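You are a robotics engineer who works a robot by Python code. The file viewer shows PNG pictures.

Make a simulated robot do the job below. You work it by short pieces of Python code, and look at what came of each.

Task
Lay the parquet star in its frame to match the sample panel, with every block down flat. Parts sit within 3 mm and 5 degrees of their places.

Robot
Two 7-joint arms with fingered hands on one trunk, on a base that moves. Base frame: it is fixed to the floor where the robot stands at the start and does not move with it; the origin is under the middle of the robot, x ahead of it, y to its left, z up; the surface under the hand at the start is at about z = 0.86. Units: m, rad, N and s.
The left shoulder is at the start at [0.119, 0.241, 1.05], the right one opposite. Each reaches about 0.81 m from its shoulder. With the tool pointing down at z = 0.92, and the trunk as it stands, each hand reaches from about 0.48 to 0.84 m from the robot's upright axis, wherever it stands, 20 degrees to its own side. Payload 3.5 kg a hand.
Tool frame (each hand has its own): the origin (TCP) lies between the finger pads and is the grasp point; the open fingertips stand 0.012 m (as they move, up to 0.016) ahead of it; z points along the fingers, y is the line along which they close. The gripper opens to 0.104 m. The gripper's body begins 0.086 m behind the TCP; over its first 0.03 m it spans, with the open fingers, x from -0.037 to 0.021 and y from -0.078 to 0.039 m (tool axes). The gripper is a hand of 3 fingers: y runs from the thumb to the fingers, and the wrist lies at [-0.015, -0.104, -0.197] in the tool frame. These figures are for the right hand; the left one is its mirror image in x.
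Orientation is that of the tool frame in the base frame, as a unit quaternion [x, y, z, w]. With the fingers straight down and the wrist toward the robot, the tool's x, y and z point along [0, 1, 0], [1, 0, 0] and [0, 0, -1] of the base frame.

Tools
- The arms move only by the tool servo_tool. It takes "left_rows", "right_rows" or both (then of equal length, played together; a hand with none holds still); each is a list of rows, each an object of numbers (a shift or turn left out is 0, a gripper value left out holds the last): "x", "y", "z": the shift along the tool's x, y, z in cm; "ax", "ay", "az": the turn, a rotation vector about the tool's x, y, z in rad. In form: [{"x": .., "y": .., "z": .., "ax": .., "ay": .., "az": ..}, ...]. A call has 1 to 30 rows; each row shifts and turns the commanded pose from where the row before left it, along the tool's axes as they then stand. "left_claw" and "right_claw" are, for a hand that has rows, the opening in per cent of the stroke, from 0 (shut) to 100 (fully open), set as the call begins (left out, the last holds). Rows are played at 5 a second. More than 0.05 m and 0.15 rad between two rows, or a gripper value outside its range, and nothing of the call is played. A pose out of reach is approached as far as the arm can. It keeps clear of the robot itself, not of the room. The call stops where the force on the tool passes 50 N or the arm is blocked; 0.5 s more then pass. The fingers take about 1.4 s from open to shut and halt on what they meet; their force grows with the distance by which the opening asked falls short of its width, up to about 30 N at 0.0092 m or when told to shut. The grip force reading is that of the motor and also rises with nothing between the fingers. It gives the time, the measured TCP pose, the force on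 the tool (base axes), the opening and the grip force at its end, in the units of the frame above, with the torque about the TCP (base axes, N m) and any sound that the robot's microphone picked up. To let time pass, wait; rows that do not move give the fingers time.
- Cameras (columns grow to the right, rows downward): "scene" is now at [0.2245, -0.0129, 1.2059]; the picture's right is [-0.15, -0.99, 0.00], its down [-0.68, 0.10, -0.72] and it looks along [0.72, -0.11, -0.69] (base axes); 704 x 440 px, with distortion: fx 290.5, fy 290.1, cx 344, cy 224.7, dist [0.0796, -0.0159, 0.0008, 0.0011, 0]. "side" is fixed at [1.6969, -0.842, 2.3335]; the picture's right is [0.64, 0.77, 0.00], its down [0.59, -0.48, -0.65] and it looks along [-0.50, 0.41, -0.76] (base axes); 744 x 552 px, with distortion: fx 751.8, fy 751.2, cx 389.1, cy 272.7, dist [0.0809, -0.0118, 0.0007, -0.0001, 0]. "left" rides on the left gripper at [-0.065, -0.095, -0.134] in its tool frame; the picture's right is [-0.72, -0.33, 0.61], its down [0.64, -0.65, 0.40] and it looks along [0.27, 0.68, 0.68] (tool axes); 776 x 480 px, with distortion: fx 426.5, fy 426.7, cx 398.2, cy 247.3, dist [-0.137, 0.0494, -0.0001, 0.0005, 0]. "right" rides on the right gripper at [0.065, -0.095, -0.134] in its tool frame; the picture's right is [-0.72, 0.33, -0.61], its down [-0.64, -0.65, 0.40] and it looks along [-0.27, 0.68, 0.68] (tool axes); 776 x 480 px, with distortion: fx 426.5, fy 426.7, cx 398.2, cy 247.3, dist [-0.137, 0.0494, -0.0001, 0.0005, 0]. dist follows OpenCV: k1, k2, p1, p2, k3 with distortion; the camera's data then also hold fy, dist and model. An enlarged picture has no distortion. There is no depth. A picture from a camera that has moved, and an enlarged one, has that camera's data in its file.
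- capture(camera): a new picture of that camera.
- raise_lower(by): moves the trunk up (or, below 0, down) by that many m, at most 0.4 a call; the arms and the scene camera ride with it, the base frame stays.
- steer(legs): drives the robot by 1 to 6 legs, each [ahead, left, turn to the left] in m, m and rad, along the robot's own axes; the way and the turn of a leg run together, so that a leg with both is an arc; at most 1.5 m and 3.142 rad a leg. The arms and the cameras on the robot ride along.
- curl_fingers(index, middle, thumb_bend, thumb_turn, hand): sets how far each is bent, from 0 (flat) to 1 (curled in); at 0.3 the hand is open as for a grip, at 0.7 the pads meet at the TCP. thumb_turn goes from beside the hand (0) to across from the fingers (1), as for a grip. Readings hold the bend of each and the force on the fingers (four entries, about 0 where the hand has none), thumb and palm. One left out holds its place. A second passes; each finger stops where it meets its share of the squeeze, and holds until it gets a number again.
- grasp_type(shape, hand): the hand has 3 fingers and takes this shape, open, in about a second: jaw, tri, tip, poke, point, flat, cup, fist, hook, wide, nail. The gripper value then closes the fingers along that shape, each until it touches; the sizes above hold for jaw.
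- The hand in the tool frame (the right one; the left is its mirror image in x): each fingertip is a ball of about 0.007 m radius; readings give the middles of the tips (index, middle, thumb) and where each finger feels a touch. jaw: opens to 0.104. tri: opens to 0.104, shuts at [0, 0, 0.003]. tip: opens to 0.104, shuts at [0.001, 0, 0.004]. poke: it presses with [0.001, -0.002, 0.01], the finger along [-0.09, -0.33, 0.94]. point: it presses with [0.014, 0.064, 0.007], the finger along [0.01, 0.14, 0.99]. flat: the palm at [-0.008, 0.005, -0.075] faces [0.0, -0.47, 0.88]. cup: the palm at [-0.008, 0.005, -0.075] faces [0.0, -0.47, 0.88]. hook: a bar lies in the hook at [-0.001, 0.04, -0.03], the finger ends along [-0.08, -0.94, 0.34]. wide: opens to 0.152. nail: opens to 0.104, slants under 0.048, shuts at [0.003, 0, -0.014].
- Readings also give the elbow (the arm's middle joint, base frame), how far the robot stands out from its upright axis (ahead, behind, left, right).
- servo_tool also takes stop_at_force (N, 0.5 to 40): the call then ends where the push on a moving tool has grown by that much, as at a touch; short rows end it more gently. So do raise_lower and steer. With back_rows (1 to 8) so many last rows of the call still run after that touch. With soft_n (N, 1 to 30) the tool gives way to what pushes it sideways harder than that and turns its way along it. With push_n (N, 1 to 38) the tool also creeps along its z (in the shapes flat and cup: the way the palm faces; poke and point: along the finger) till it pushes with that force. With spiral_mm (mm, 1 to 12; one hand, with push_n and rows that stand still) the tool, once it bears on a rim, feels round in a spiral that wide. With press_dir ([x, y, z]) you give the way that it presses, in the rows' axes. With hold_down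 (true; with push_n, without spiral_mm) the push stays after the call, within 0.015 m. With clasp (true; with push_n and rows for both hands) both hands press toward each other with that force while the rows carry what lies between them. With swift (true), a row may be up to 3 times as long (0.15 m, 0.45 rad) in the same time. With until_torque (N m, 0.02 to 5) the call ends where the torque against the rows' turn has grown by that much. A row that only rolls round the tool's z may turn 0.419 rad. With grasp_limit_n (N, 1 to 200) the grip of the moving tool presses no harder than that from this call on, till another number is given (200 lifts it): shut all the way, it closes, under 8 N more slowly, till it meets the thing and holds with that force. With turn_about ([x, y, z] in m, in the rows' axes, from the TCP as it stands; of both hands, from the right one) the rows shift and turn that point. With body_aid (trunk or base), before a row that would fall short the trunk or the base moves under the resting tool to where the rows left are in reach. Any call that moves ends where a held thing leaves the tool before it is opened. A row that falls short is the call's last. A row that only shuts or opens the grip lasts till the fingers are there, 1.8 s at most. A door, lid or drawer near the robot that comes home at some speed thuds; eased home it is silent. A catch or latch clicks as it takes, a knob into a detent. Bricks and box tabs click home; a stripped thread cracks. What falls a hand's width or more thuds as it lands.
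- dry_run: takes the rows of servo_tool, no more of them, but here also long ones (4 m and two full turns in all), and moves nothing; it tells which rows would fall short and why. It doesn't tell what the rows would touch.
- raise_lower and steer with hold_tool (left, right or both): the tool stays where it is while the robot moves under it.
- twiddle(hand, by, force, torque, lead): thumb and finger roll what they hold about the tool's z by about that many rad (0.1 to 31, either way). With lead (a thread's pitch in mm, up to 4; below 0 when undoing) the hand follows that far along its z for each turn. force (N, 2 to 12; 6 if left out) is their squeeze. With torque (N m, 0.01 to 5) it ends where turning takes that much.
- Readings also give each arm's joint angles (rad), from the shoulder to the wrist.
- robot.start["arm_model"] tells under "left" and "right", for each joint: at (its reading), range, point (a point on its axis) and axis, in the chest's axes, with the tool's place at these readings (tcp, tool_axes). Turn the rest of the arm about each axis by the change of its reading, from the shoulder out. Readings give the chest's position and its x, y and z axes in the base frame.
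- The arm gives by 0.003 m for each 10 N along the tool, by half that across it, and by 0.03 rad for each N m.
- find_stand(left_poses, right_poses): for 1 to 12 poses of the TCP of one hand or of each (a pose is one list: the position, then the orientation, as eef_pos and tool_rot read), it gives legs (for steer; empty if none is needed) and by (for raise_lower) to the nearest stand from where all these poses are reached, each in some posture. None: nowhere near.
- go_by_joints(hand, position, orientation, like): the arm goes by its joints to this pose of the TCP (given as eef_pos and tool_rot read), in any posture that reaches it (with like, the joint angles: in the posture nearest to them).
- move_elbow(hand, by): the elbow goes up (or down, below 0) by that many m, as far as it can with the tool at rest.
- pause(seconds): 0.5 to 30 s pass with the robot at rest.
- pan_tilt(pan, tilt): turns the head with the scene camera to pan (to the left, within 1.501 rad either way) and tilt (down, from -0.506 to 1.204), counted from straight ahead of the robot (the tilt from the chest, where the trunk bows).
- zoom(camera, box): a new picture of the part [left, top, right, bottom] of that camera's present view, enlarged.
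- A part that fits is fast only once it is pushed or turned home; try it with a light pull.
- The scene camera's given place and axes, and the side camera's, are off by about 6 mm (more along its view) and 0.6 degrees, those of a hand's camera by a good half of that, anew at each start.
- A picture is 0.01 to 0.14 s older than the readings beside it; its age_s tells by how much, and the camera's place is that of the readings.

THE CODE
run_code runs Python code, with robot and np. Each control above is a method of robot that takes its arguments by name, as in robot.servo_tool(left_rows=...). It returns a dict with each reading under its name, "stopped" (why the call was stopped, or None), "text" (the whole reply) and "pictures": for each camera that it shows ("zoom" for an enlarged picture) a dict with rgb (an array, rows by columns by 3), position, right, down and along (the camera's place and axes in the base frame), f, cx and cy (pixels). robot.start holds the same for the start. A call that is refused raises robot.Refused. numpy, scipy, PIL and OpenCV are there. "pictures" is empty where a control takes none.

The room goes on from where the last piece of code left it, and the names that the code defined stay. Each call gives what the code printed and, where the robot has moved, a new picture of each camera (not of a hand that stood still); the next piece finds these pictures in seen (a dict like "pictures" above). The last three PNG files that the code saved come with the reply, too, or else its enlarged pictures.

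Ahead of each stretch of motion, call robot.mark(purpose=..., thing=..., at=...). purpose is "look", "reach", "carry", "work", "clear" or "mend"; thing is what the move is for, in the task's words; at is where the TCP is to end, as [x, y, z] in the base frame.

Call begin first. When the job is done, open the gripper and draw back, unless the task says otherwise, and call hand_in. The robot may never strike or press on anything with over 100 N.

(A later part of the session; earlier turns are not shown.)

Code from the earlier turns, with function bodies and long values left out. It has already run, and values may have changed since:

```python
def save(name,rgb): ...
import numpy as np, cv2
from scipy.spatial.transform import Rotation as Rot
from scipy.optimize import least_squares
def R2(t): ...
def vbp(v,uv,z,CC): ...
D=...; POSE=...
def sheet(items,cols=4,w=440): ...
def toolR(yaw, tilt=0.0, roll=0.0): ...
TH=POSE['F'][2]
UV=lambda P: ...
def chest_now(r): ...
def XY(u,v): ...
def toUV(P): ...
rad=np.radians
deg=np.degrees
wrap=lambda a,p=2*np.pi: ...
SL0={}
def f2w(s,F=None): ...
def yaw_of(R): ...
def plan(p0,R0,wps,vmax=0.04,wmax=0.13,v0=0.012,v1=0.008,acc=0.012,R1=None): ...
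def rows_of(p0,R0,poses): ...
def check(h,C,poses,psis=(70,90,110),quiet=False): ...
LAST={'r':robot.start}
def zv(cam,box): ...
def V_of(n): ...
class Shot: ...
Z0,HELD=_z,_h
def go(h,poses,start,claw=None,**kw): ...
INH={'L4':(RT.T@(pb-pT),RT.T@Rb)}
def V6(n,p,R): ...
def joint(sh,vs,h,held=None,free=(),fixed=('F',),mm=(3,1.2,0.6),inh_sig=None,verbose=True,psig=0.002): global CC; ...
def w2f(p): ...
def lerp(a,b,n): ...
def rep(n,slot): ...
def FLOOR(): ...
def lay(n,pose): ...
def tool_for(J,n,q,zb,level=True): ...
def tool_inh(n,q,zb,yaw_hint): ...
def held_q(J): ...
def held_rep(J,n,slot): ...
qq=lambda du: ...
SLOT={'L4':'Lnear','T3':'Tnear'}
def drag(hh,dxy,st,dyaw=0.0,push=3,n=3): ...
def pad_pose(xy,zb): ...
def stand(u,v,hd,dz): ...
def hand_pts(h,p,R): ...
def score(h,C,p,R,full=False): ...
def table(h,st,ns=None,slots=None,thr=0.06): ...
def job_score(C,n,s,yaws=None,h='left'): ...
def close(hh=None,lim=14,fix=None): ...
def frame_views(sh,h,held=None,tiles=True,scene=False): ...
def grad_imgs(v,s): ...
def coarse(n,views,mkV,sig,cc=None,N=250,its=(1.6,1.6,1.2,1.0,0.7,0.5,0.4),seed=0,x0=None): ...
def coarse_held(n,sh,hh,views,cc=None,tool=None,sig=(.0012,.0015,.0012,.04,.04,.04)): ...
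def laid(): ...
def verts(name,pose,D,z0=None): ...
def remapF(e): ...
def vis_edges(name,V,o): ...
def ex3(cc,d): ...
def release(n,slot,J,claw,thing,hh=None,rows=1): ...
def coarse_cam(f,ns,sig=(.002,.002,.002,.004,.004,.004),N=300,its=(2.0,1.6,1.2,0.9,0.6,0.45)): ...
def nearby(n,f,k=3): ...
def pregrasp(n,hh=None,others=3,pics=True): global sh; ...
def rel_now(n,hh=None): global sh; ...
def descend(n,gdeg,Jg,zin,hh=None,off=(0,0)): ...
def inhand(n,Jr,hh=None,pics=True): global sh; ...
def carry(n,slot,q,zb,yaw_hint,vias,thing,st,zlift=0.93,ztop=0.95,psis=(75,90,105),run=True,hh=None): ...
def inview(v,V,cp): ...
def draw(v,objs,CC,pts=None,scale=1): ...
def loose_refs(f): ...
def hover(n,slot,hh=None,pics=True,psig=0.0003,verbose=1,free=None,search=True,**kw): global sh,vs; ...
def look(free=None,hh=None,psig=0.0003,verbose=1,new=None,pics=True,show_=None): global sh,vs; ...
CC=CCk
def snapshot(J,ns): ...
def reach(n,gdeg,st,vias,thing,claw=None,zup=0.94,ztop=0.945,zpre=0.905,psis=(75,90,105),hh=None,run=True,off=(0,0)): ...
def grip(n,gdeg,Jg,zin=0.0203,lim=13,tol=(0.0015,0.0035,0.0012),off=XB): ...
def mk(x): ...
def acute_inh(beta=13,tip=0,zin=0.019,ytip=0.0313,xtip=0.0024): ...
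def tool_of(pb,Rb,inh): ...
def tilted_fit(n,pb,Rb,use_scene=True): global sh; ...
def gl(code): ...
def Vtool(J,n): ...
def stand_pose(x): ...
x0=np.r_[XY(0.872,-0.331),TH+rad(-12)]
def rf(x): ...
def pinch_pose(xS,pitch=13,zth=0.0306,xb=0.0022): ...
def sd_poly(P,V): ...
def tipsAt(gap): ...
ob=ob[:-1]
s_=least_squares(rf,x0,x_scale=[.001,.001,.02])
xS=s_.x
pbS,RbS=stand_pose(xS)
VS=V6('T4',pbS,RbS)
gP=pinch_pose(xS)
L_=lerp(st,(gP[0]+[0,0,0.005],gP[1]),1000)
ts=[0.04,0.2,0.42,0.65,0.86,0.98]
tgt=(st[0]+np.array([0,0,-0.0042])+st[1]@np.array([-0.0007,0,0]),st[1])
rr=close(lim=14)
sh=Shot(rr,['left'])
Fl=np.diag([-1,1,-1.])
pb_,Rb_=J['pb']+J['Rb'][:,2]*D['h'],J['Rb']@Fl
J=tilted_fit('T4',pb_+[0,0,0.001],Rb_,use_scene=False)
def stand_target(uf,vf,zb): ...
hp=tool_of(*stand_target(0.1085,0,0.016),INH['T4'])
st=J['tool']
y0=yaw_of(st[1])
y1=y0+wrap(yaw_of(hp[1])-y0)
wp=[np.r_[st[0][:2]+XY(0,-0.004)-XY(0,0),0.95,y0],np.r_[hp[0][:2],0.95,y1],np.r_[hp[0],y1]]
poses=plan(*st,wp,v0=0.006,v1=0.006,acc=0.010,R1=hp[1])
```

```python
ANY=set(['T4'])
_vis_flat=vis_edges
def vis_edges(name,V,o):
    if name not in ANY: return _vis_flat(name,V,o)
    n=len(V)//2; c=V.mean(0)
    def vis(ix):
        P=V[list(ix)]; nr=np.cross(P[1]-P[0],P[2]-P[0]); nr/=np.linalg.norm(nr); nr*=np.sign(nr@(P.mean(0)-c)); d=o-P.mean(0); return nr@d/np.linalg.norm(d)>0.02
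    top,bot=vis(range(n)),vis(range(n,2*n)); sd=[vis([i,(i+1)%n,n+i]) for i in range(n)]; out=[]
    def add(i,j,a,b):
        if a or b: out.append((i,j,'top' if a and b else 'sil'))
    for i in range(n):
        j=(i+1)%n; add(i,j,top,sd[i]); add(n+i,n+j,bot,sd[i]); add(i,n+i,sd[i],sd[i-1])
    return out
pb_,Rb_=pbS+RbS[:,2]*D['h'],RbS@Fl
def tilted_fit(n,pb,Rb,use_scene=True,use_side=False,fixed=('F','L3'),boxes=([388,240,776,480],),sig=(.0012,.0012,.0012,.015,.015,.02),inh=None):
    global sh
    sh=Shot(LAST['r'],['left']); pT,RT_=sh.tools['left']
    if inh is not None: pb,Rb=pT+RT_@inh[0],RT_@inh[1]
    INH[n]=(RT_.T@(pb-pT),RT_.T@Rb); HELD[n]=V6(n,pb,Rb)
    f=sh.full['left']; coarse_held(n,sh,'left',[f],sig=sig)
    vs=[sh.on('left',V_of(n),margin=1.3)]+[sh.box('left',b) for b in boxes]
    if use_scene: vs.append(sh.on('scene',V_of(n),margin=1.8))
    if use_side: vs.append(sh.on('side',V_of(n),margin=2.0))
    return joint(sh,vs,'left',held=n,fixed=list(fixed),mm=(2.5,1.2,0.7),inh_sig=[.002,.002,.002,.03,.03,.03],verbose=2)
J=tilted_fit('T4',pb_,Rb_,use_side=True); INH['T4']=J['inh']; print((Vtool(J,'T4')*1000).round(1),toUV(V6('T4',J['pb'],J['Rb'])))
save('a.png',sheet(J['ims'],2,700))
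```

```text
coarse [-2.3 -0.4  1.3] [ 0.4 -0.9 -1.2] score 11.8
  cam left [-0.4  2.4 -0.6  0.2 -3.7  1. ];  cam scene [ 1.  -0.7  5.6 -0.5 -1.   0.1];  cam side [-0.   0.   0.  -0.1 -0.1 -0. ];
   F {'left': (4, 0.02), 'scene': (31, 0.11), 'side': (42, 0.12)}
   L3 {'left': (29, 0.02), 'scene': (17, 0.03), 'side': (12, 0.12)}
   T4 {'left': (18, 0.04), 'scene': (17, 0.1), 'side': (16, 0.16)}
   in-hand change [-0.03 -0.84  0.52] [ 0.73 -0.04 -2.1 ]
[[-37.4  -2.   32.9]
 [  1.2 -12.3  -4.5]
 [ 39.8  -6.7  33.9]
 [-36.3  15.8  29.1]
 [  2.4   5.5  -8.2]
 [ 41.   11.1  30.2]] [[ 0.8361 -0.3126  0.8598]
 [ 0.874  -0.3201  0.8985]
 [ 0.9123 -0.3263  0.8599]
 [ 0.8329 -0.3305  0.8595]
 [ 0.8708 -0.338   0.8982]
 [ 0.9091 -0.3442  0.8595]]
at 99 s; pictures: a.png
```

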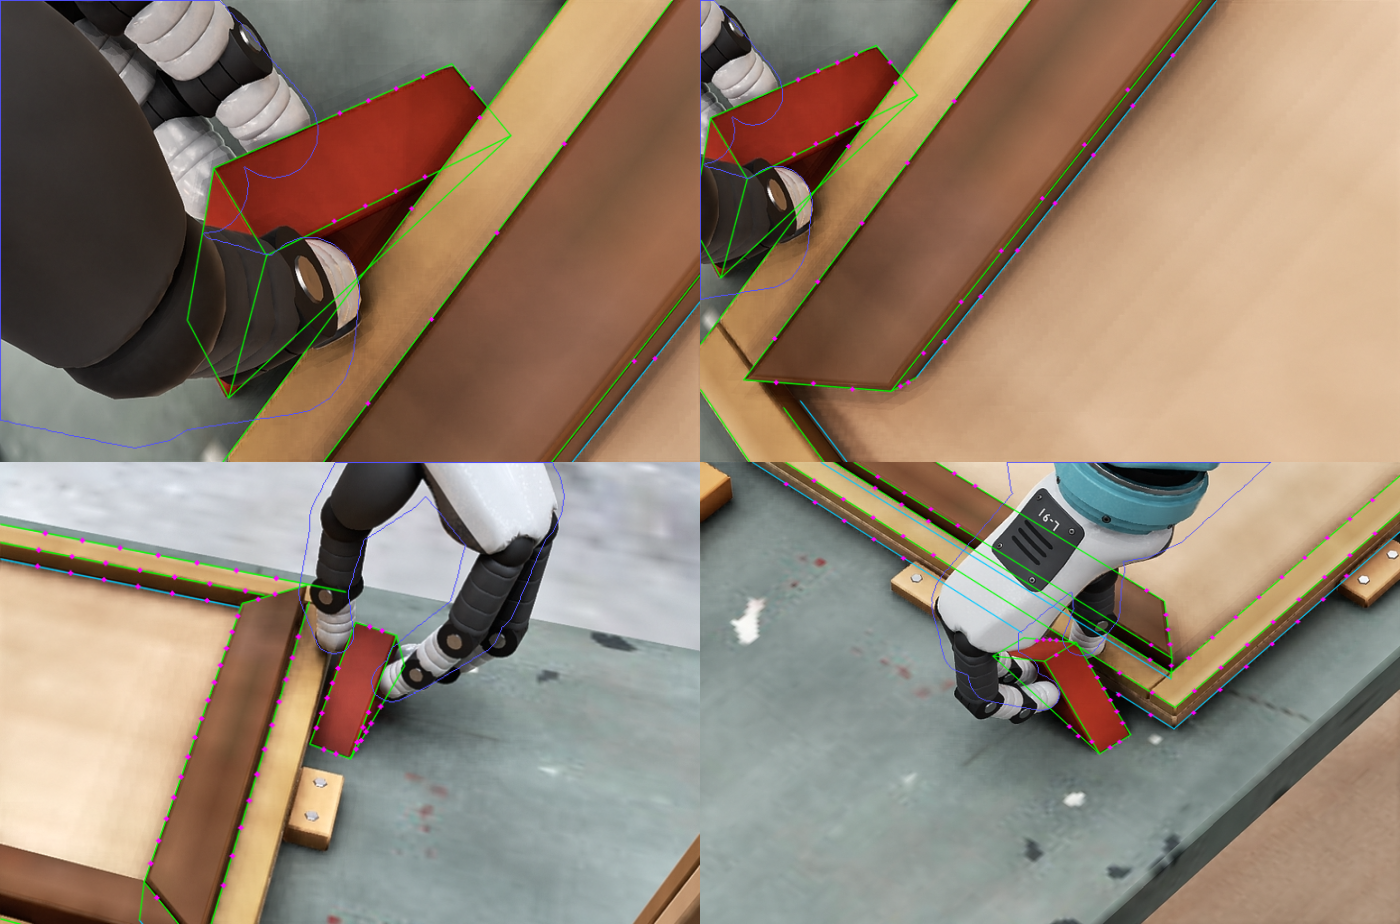

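```python
hp=tool_of(*stand_target(0.1078,0,0.015),INH['T4']); print(toUV(hp[0]),deg(wrap(yaw_of(hp[1])-TH)),deg(Rot.from_matrix(toolR(yaw_of(hp[1])).T@hp[1]).as_rotvec()))
st=J['tool']; y0=yaw_of(st[1]); y1=y0+wrap(yaw_of(hp[1])-y0)
wp=[np.r_[st[0][:2]+XY(0,-0.008)-XY(0,0),0.952,y0],np.r_[hp[0][:2],0.945,y1],np.r_[hp[0],y1]]
poses=plan(*st,wp,v0=0.006,v1=0.006,acc=0.010,R1=hp[1]); check('left',chest_now(LAST['r']),poses,psis=(75,90,105))
for p_,R_ in poses[:6]: 
    V_=toUV(V6('T4',p_+R_@INH['T4'][0],R_@INH['T4'][1])); print(toUV(p_)[0],V_[:,2].min().round(4),V_[:,1].max().round(4))
robot.mark(purpose='carry',thing='red triangle',at=[float(hp[0][0]),float(hp[0][1]),float(hp[0][2]-0.015)])
rr=go('left',poses,st)
J=tilted_fit('T4',None,None,use_scene=False,use_side=True,fixed=('F','L3','L2'),boxes=([388,240,776,480],[388,0,776,240]),sig=(.0015,.0015,.0015,.04,.04,.04),inh=INH['T4'])
def fr(V): return np.c_[(V[:,:2]-POSE['F'][:2])@R2(POSE['F'][2]),V[:,2]-FLOOR()]*1000
print((Vtool(J,'T4')*1000).round(1),fr(V6('T4',J['pb'],J['Rb'])).round(1))
save('a.png',sheet(J['ims'],2,700))
```

```text
[[ 0.898  -0.1765  0.9191]] -3.5445747599648434 [11.8745  0.0282  0.0029]
19 rows; hand-sample 0.152; reach 0.485..0.541 margin [-1.96 -1.37  0.24] arm clear [0.162 0.162 0.136]
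[ 0.8702 -0.3312  0.897 ] 0.8651 -0.3133
[ 0.8703 -0.3331  0.9121] 0.8802 -0.3153
[ 0.8711 -0.3309  0.9329] 0.901 -0.3149
[ 0.8729 -0.3218  0.9416] 0.9097 -0.3099
[ 0.8748 -0.311   0.9454] 0.9135 -0.2951
[ 0.8768 -0.2999  0.9474] 0.9155 -0.2793
t 103.3 stop None | uvz [ 0.8974 -0.1772  0.9174] yaw -3.82 tilt [12.23 -0.11] F [0.4, 0.5, -0.1] gap 0.0134 grip 14.3 elb [ 0.588 -0.043  1.179] psi 74 chest z 1.1406
   err uvz mm [-0.61 -0.71 -1.66] deg [-0.17  0.34 -0.25] tips [[-0.0073, 0.0125, 0.0051], [0.0116, 0.0135, 0.004], [-0.0005, -0.0159, 0.0028]] ff [10.3, 3.6, 0.0, 0.1, 14.0, 0.1]
   coarse [-1.5 -0.2  0.8] [2.9 0.7 2.2] score 17.0
  cam left [-1.6 -0.1  0.3 -1.5  5.9  1.3];  cam side [-0.   0.  -0.  -0.  -0.1 -0.1];
   F {'left': (16, 0.04), 'side': (58, 0.12)}
   L3 {'left': (17, 0.05), 'side': (20, 0.07)}
   L2 {'side': (5, 0.11)}
   T4 {'left': (32, 0.08), 'side': (22, 0.14)}
   in-hand change [ 0.29 -0.77 -1.28] [ 0.4  -0.29  1.12]
[[-38.   -6.7  32.4]
 [  0.9 -12.6  -5.7]
 [ 39.4  -7.   32.7]
 [-37.9  11.3  29.7]
 [  0.9   5.4  -8.4]
 [ 39.5  11.   30. ]] [[ 93.2 -39.1  15.2]
 [ 98.4  -0.3  53.5]
 [ 98.2  38.2  14.6]
 [111.3 -40.3  14. ]
 [116.5  -1.5  52.3]
 [116.3  37.   13.3]]
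at 103 s; pictures: scene, left, side, a.png
```

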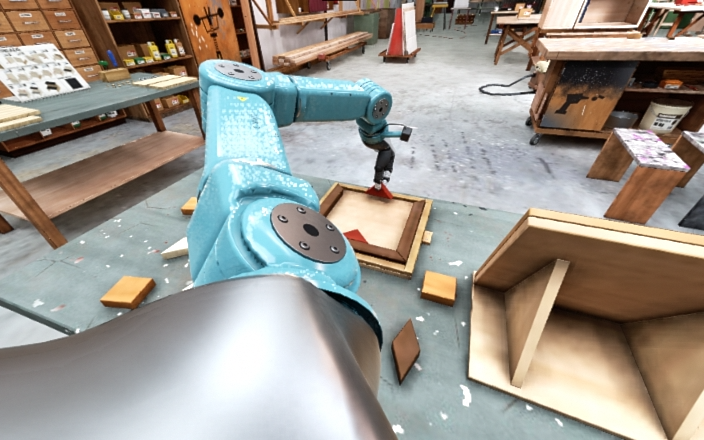

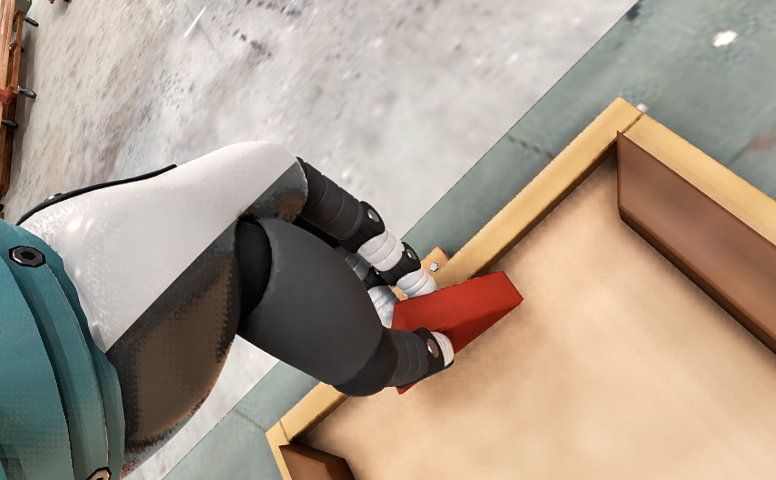

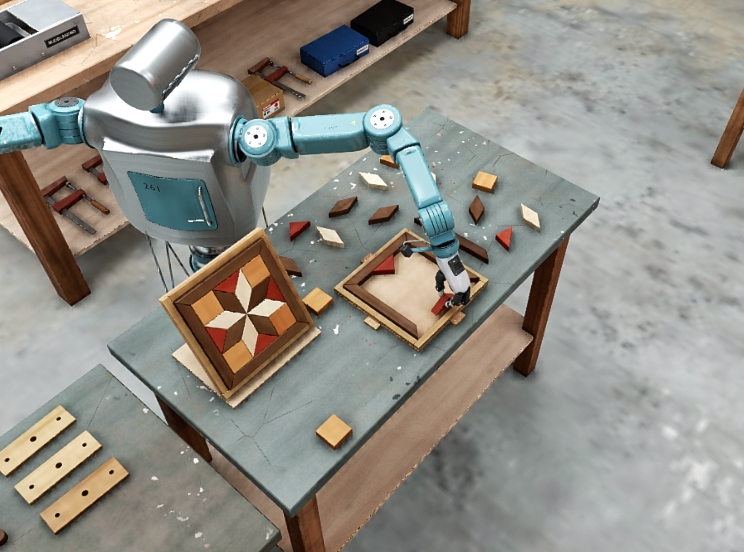

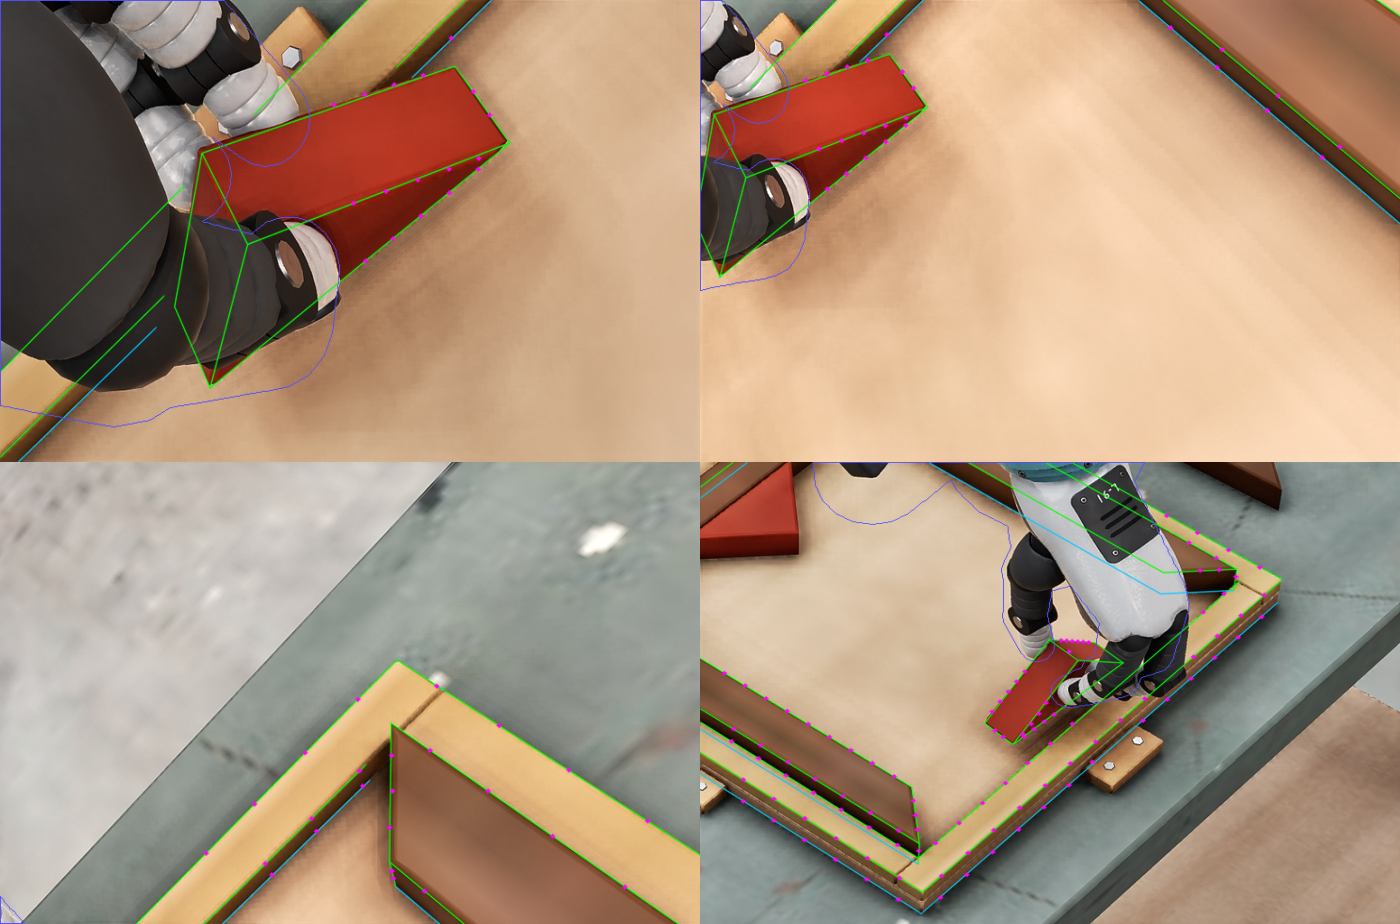

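```python
INH['T4']=J['inh']; st=J['tool']; tg=tool_of(*stand_target(0.1076,-0.0002,0.0006),J['inh'])
L_=lerp(st,tg,100); poses=[(np.r_[L_[a-1][0][:2],st[0][2]+(tg[0][2]-st[0][2])*b],L_[a-1][1]) for a,b in ((60,0.25),(100,0.6),(100,0.87),(100,1.0))]
rr=go('left',poses,st,stop_at_force=3)
J=tilted_fit('T4',None,None,use_scene=False,use_side=True,fixed=('F','L3','L2'),boxes=([388,240,776,480],[388,0,776,240]),sig=(.0007,.0007,.0007,.015,.015,.015),inh=INH['T4'])
print((Vtool(J,'T4')*1000).round(1),fr(V6('T4',J['pb'],J['Rb'])).round(1))
save('a.png',sheet(J['ims'],2,700))
```

```text
t 104.5 stop None | uvz [ 0.8977 -0.1762  0.906 ] yaw 0.21 tilt [8.25 0.53] F [0.2, 0.4, -0.3] gap 0.0133 grip 13.6 elb [ 0.58  -0.035  1.185] psi 70 chest z 1.1406
   err uvz mm [-0.74 -0.55  1.89] deg [ 0.37 -0.25  0.29] tips [[-0.0073, 0.0125, 0.0051], [0.0116, 0.0135, 0.004], [-0.0005, -0.0159, 0.0028]] ff [10.3, 3.7, 0.0, 0.1, 13.8, 0.0]
   coarse [ 0.5  0.  -0.9] [ 0.1 -0.5  0.6] score 15.3
  cam left [-0.7 -0.5  0.8 -1.4  4.2  1.5];  cam side [-0.   0.  -0.1 -0.1 -0.1 -0.1];
   F {'left': (14, 0.05), 'side': (59, 0.11)}
   L3 {'left': (13, 0.04), 'side': (20, 0.05)}
   L2 {'side': (7, 0.13)}
   T4 {'left': (32, 0.09), 'side': (16, 0.11)}
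   in-hand change [-0.31  0.    0.67] [ 0.21  0.22 -0.15]
[[-38.   -7.1  32. ]
 [  1.1 -12.5  -6. ]
 [ 39.5  -6.7  32.7]
 [-38.   10.9  29.4]
 [  1.    5.5  -8.6]
 [ 39.4  11.3  30. ]] [[ 98.2 -39.3   2.3]
 [ 98.5  -0.5  41. ]
 [ 98.5  38.1   2.2]
 [116.4 -39.4   2.3]
 [116.7  -0.6  40.9]
 [116.7  38.    2.1]]
at 104 s; pictures: scene, left, side, a.png
```

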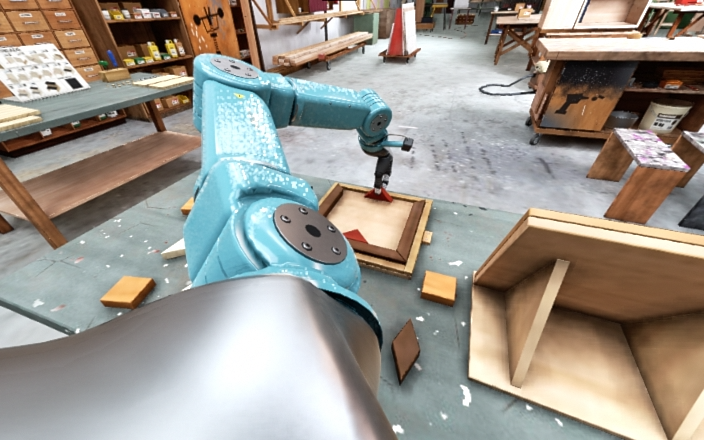

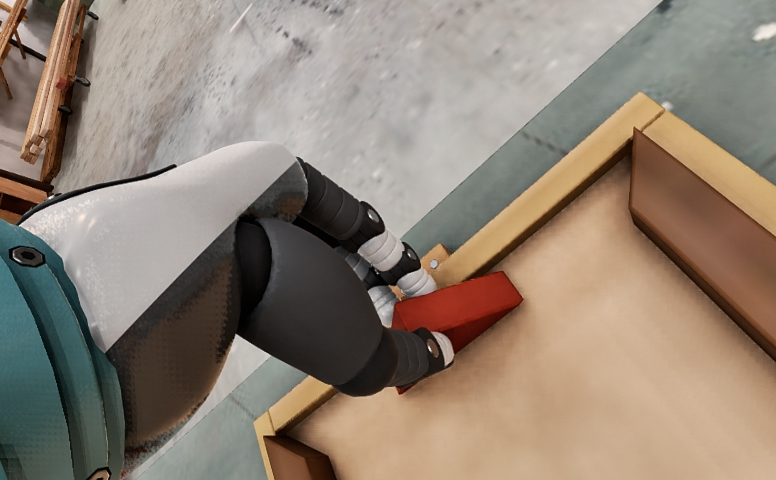

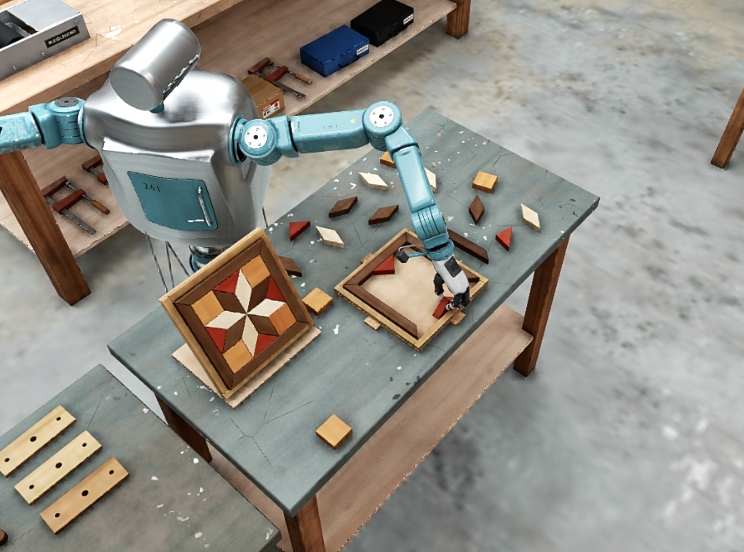

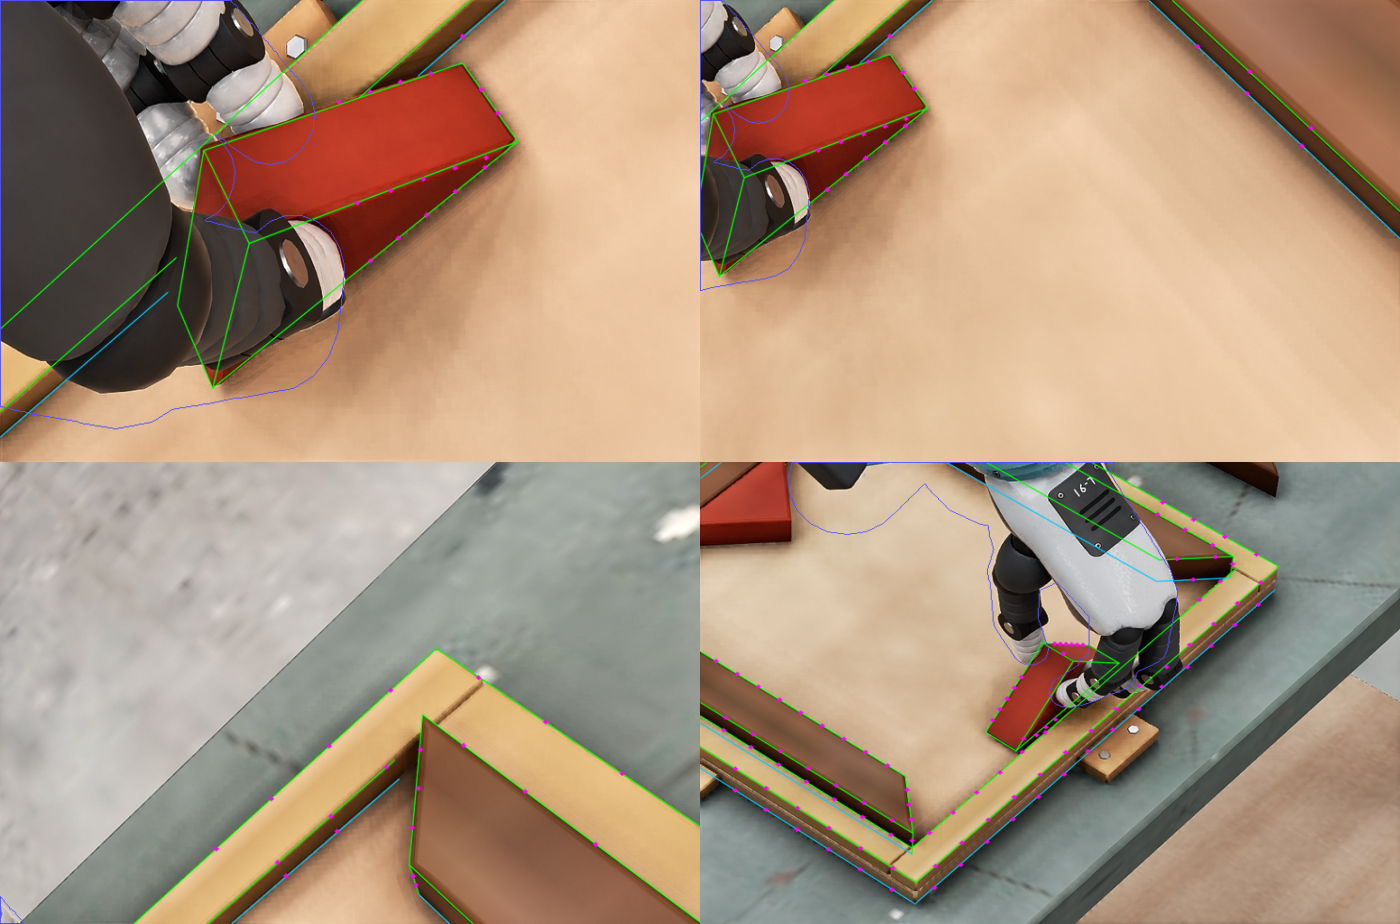

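```python
INH['T4']=J['inh']; st=J['tool']; eu=np.r_[np.cos(POSE['F'][2]),np.sin(POSE['F'][2]),0]; ev=np.cross([0,0,1],eu); ez_=np.array([0,0,1.])
tg=(st[0]-0.0017*eu+0.0006*ev-0.0022*ez_,st[1])
rr=go('left',[tg],st,stop_at_force=2.5)
robot.mark(purpose='work',thing='red triangle',at=[float(x) for x in tg[0]-0.028*eu+0.012*ez_])
rr=robot.curl_fingers(thumb_bend=0.4,hand='left'); LAST['r']=rr; print(rr['time'],rr['left_fingertips'],rr['left_finger forces'],rr['left_contact_force'])
J=tilted_fit('T4',None,None,use_scene=False,use_side=True,fixed=('F','L3','L2'),boxes=([388,240,776,480],[388,0,776,240]),sig=(.001,.002,.001,.05,.015,.03),inh=INH['T4'])
print((Vtool(J,'T4')*1000).round(1),fr(V6('T4',J['pb'],J['Rb'])).round(1))
save('a.png',sheet(J['ims'],2,700))
```

```text
t 105.0 stop None | uvz [ 0.8951 -0.1746  0.9039] yaw 0.16 tilt [8.21 0.65] F [-0.3, 0.1, 1.4] gap 0.0134 grip 14.9 elb [ 0.583 -0.036  1.183] psi 70 chest z 1.1406
   err uvz mm [-1.49  0.91  0.64] deg [ 0.25 -0.24  0.02] tips [[-0.0073, 0.0125, 0.0051], [0.0116, 0.0135, 0.004], [-0.0005, -0.0159, 0.0028]] ff [10.7, 3.9, 0.0, 0.1, 13.9, 0.0]
106.2 [[-0.0073, 0.0125, 0.0051], [0.0116, 0.0135, 0.004], [0.0034, -0.047, 0.0023]] [0.1, 0.1, 0.0, 0.0, 0.0, 0.0] [0.1, -0.4, 0.1]
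   coarse [ 0.1 -3.9 -1. ] [-2.3 -0.3  2.3] score 26.4
  cam left [-0.9 -1.  -0.1 -5.3 10.1  2.4];  cam side [-0.1  0.  -0.  -0.  -0.1 -0.1];
   F {'left': (18, 0.12), 'side': (59, 0.12)}
   L3 {'left': (15, 0.05), 'side': (20, 0.05)}
   L2 {'side': (8, 0.13)}
   T4 {'left': (52, 0.06), 'side': (25, 0.11)}
   in-hand change [0.71 0.09 0.97] [ 0.84  0.72 -0.78]
[[-37.1 -11.1  32.2]
 [  1.8 -16.4  -5.9]
 [ 40.3  -8.6  32.3]
 [-37.7   6.8  29.1]
 [  1.3   1.6  -9. ]
 [ 39.7   9.3  29.2]] [[ 92.1 -38.1  -0.6]
 [ 92.8   0.6  38.2]
 [ 94.7  39.3  -0.5]
 [110.3 -38.7  -0.3]
 [111.   -0.   38.5]
 [112.9  38.7  -0.2]]
at 106 s; pictures: scene, left, side, a.png
```

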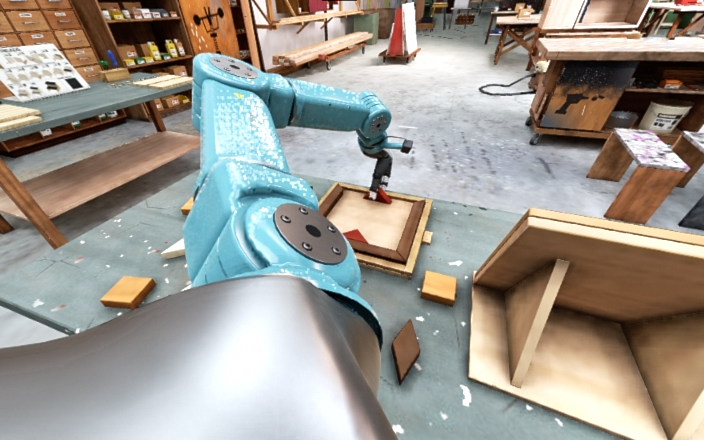

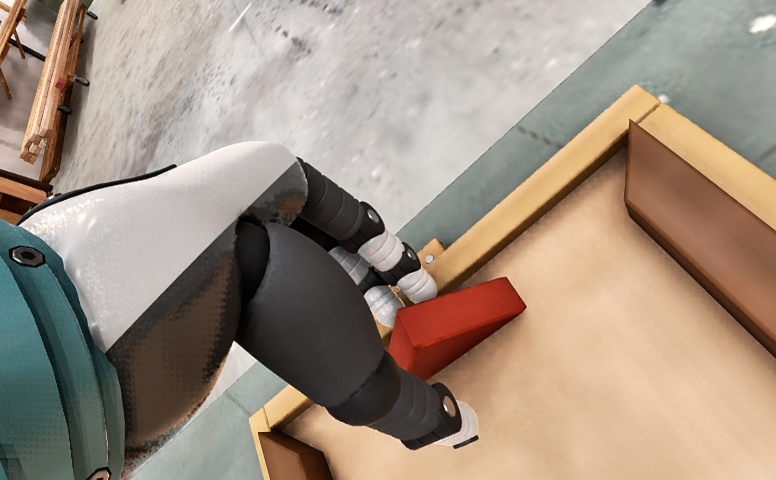

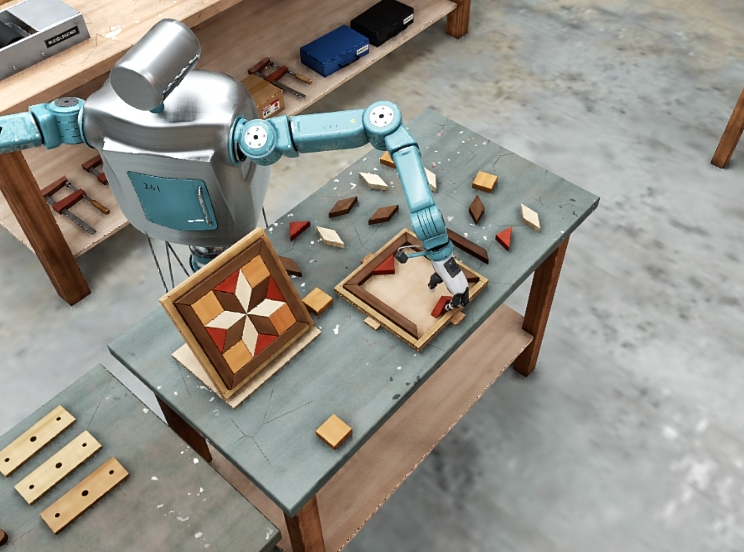

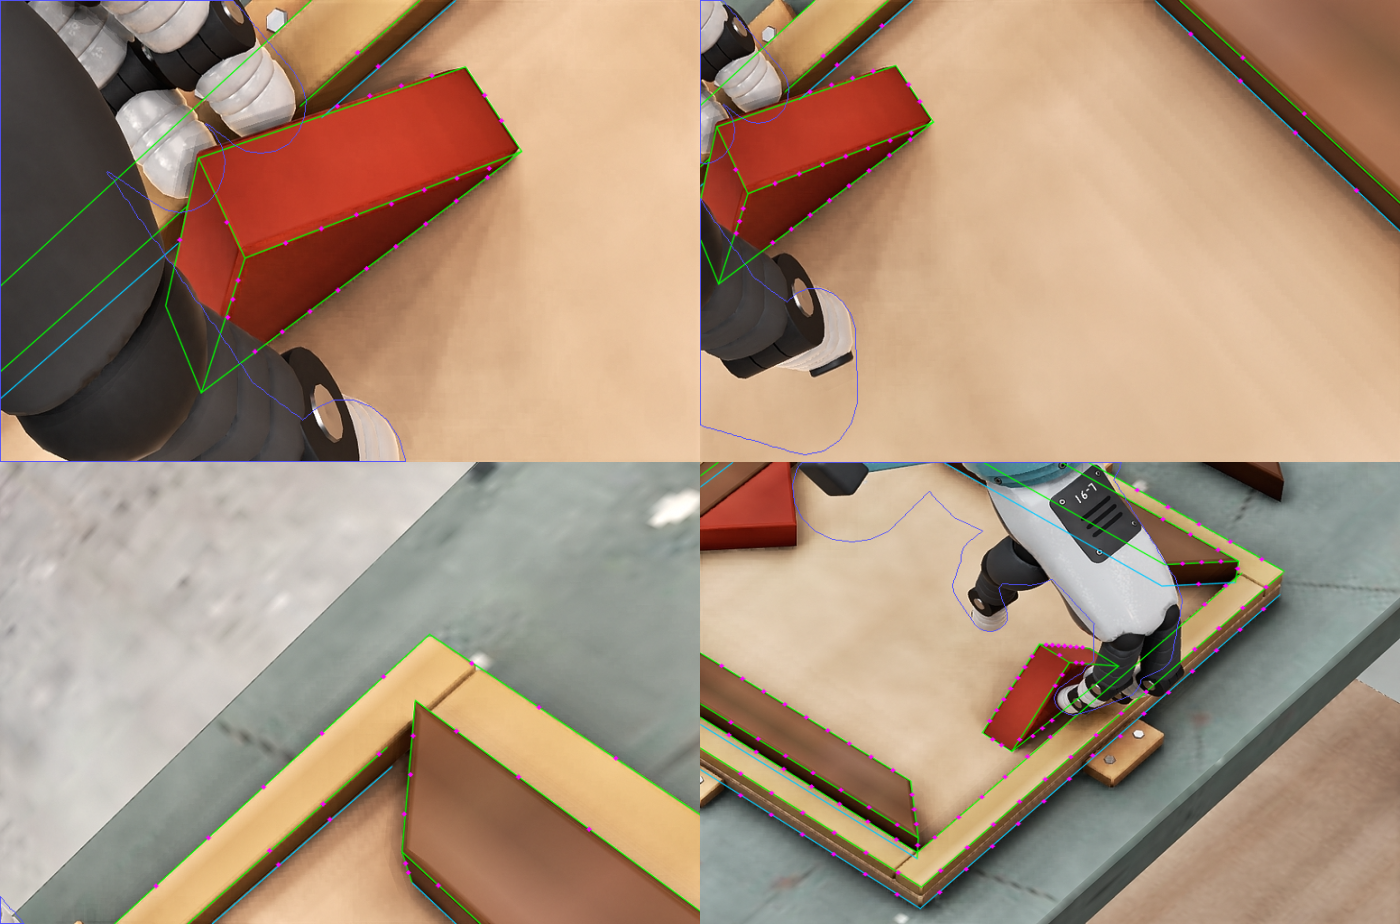

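```python
st=J['tool']; poses=[]
for th_ in (6,17,29,41,52):
    a=rad(th_); du=(27*np.cos(a)-24.5*np.sin(a))-28.5; dz=(27*np.sin(a)+24.5*np.cos(a))-24.5
    poses.append((st[0]+eu*du/1000+ez_*dz/1000,st[1]))
rr=go('left',poses,st); print(rr['text'][-300:] if 'sound' in rr['text'] else '')
sh=Shot(rr,['left']); save('a.png',sh.box('left',[330,200,690,480])['rgb']); save('b.png',zv('side',[405,270,495,345])['rgb'])
```

```text
t 107.7 stop None | uvz [ 0.8635 -0.1761  0.9139] yaw 0.22 tilt [8.19 0.72] F [0.0, -0.2, -0.3] gap 0.0457 grip 0.1 elb [ 0.561 -0.022  1.201] psi 68 chest z 1.1406
   err uvz mm [-1.77 -0.25 -0.01] deg [ 0.4  -0.58  0.14] tips [[-0.0073, 0.0125, 0.0051], [0.0116, 0.0135, 0.004], [0.0034, -0.047, 0.0023]] ff [0.1, 0.0, 0.1, 0.0, 0.1, 0.0]
at 108 s; pictures: scene, left, side, a.png, b.png
```

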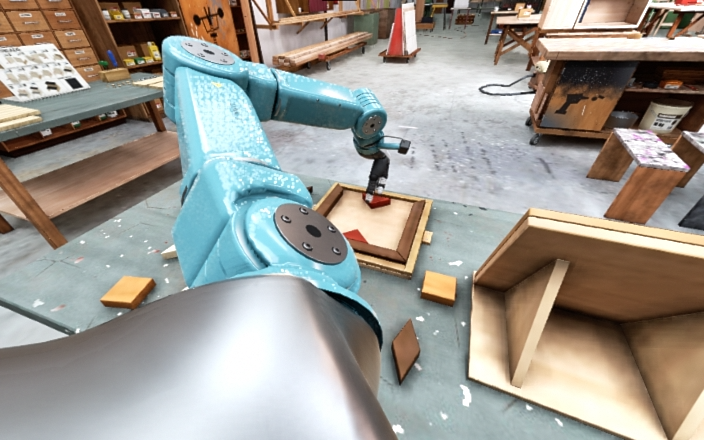

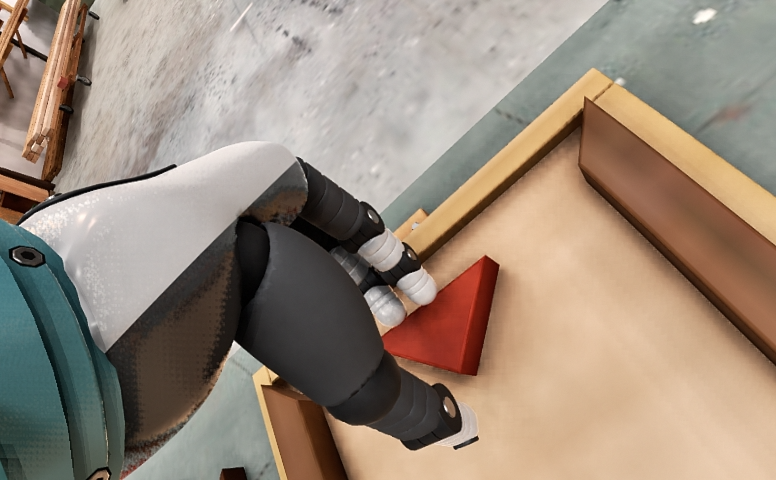

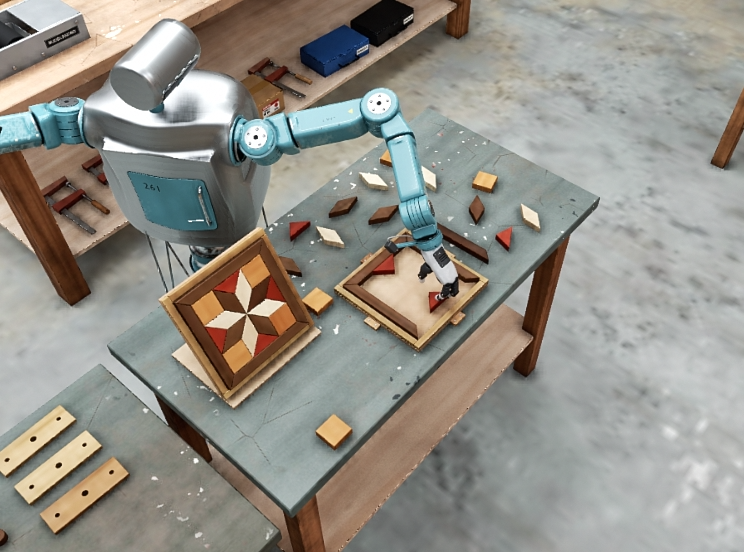

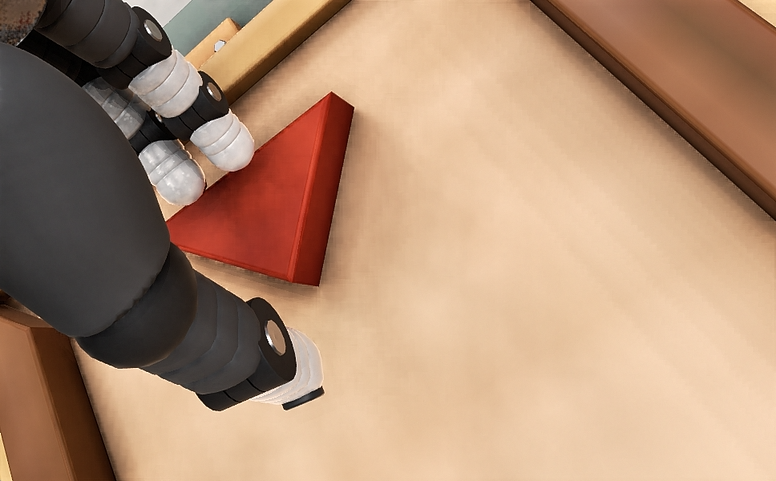

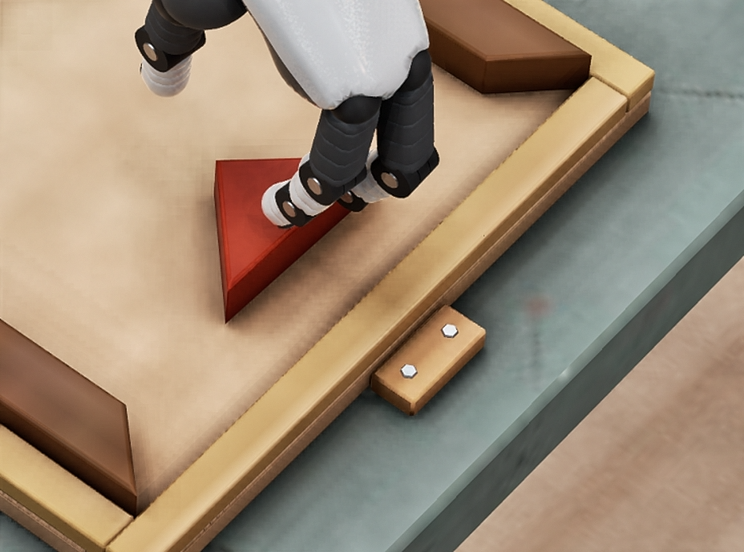

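```python
ANY.clear(); lay('T4',f2w(SL0['Tfar']+np.array([-0.003,0,0]))); SLOT['T4']='Tfar'
vS=zv('side',[405,270,495,345])
for uv_ in [(216,160),(226,291)]: print(fr(vbp(vS,np.array([uv_]),FLOOR()+0.0185,CC)))
Jl=look(new='T4')
for n_ in ['L2','L3','L4','T3']: rep(n_,SLOT[n_])
```

```text
[[53.4635  2.2622 18.5   ]]
[[ 90.7367 -38.2321  18.5   ]]
  cam left [-0.4 -0.2 -0.1  0.8 -1.5 -2.1];  cam side [-0.   0.  -0.1 -0.  -0.  -0. ];
   F {'side': (96, 0.1), 'left': (22, 0.07)}
L4 Lnear du,dv [-0.43  0.87] dyaw 0.01
T3 Tnear du,dv [-0.06  1.47] dyaw 0.20
L2 Lleft du,dv [-0.63  0.07] dyaw -0.00
L3 Lright du,dv [0.01 0.36] dyaw 0.34
T4 Tfar du,dv [-3.62  1.62] dyaw -1.62
L2 Lleft du,dv [-0.63  0.07] dyaw -0.00
L3 Lright du,dv [0.01 0.36] dyaw 0.34
L4 Lnear du,dv [-0.43  0.87] dyaw 0.01
T3 Tnear du,dv [-0.06  1.47] dyaw 0.20
at 108 s; pictures: o1.png
```

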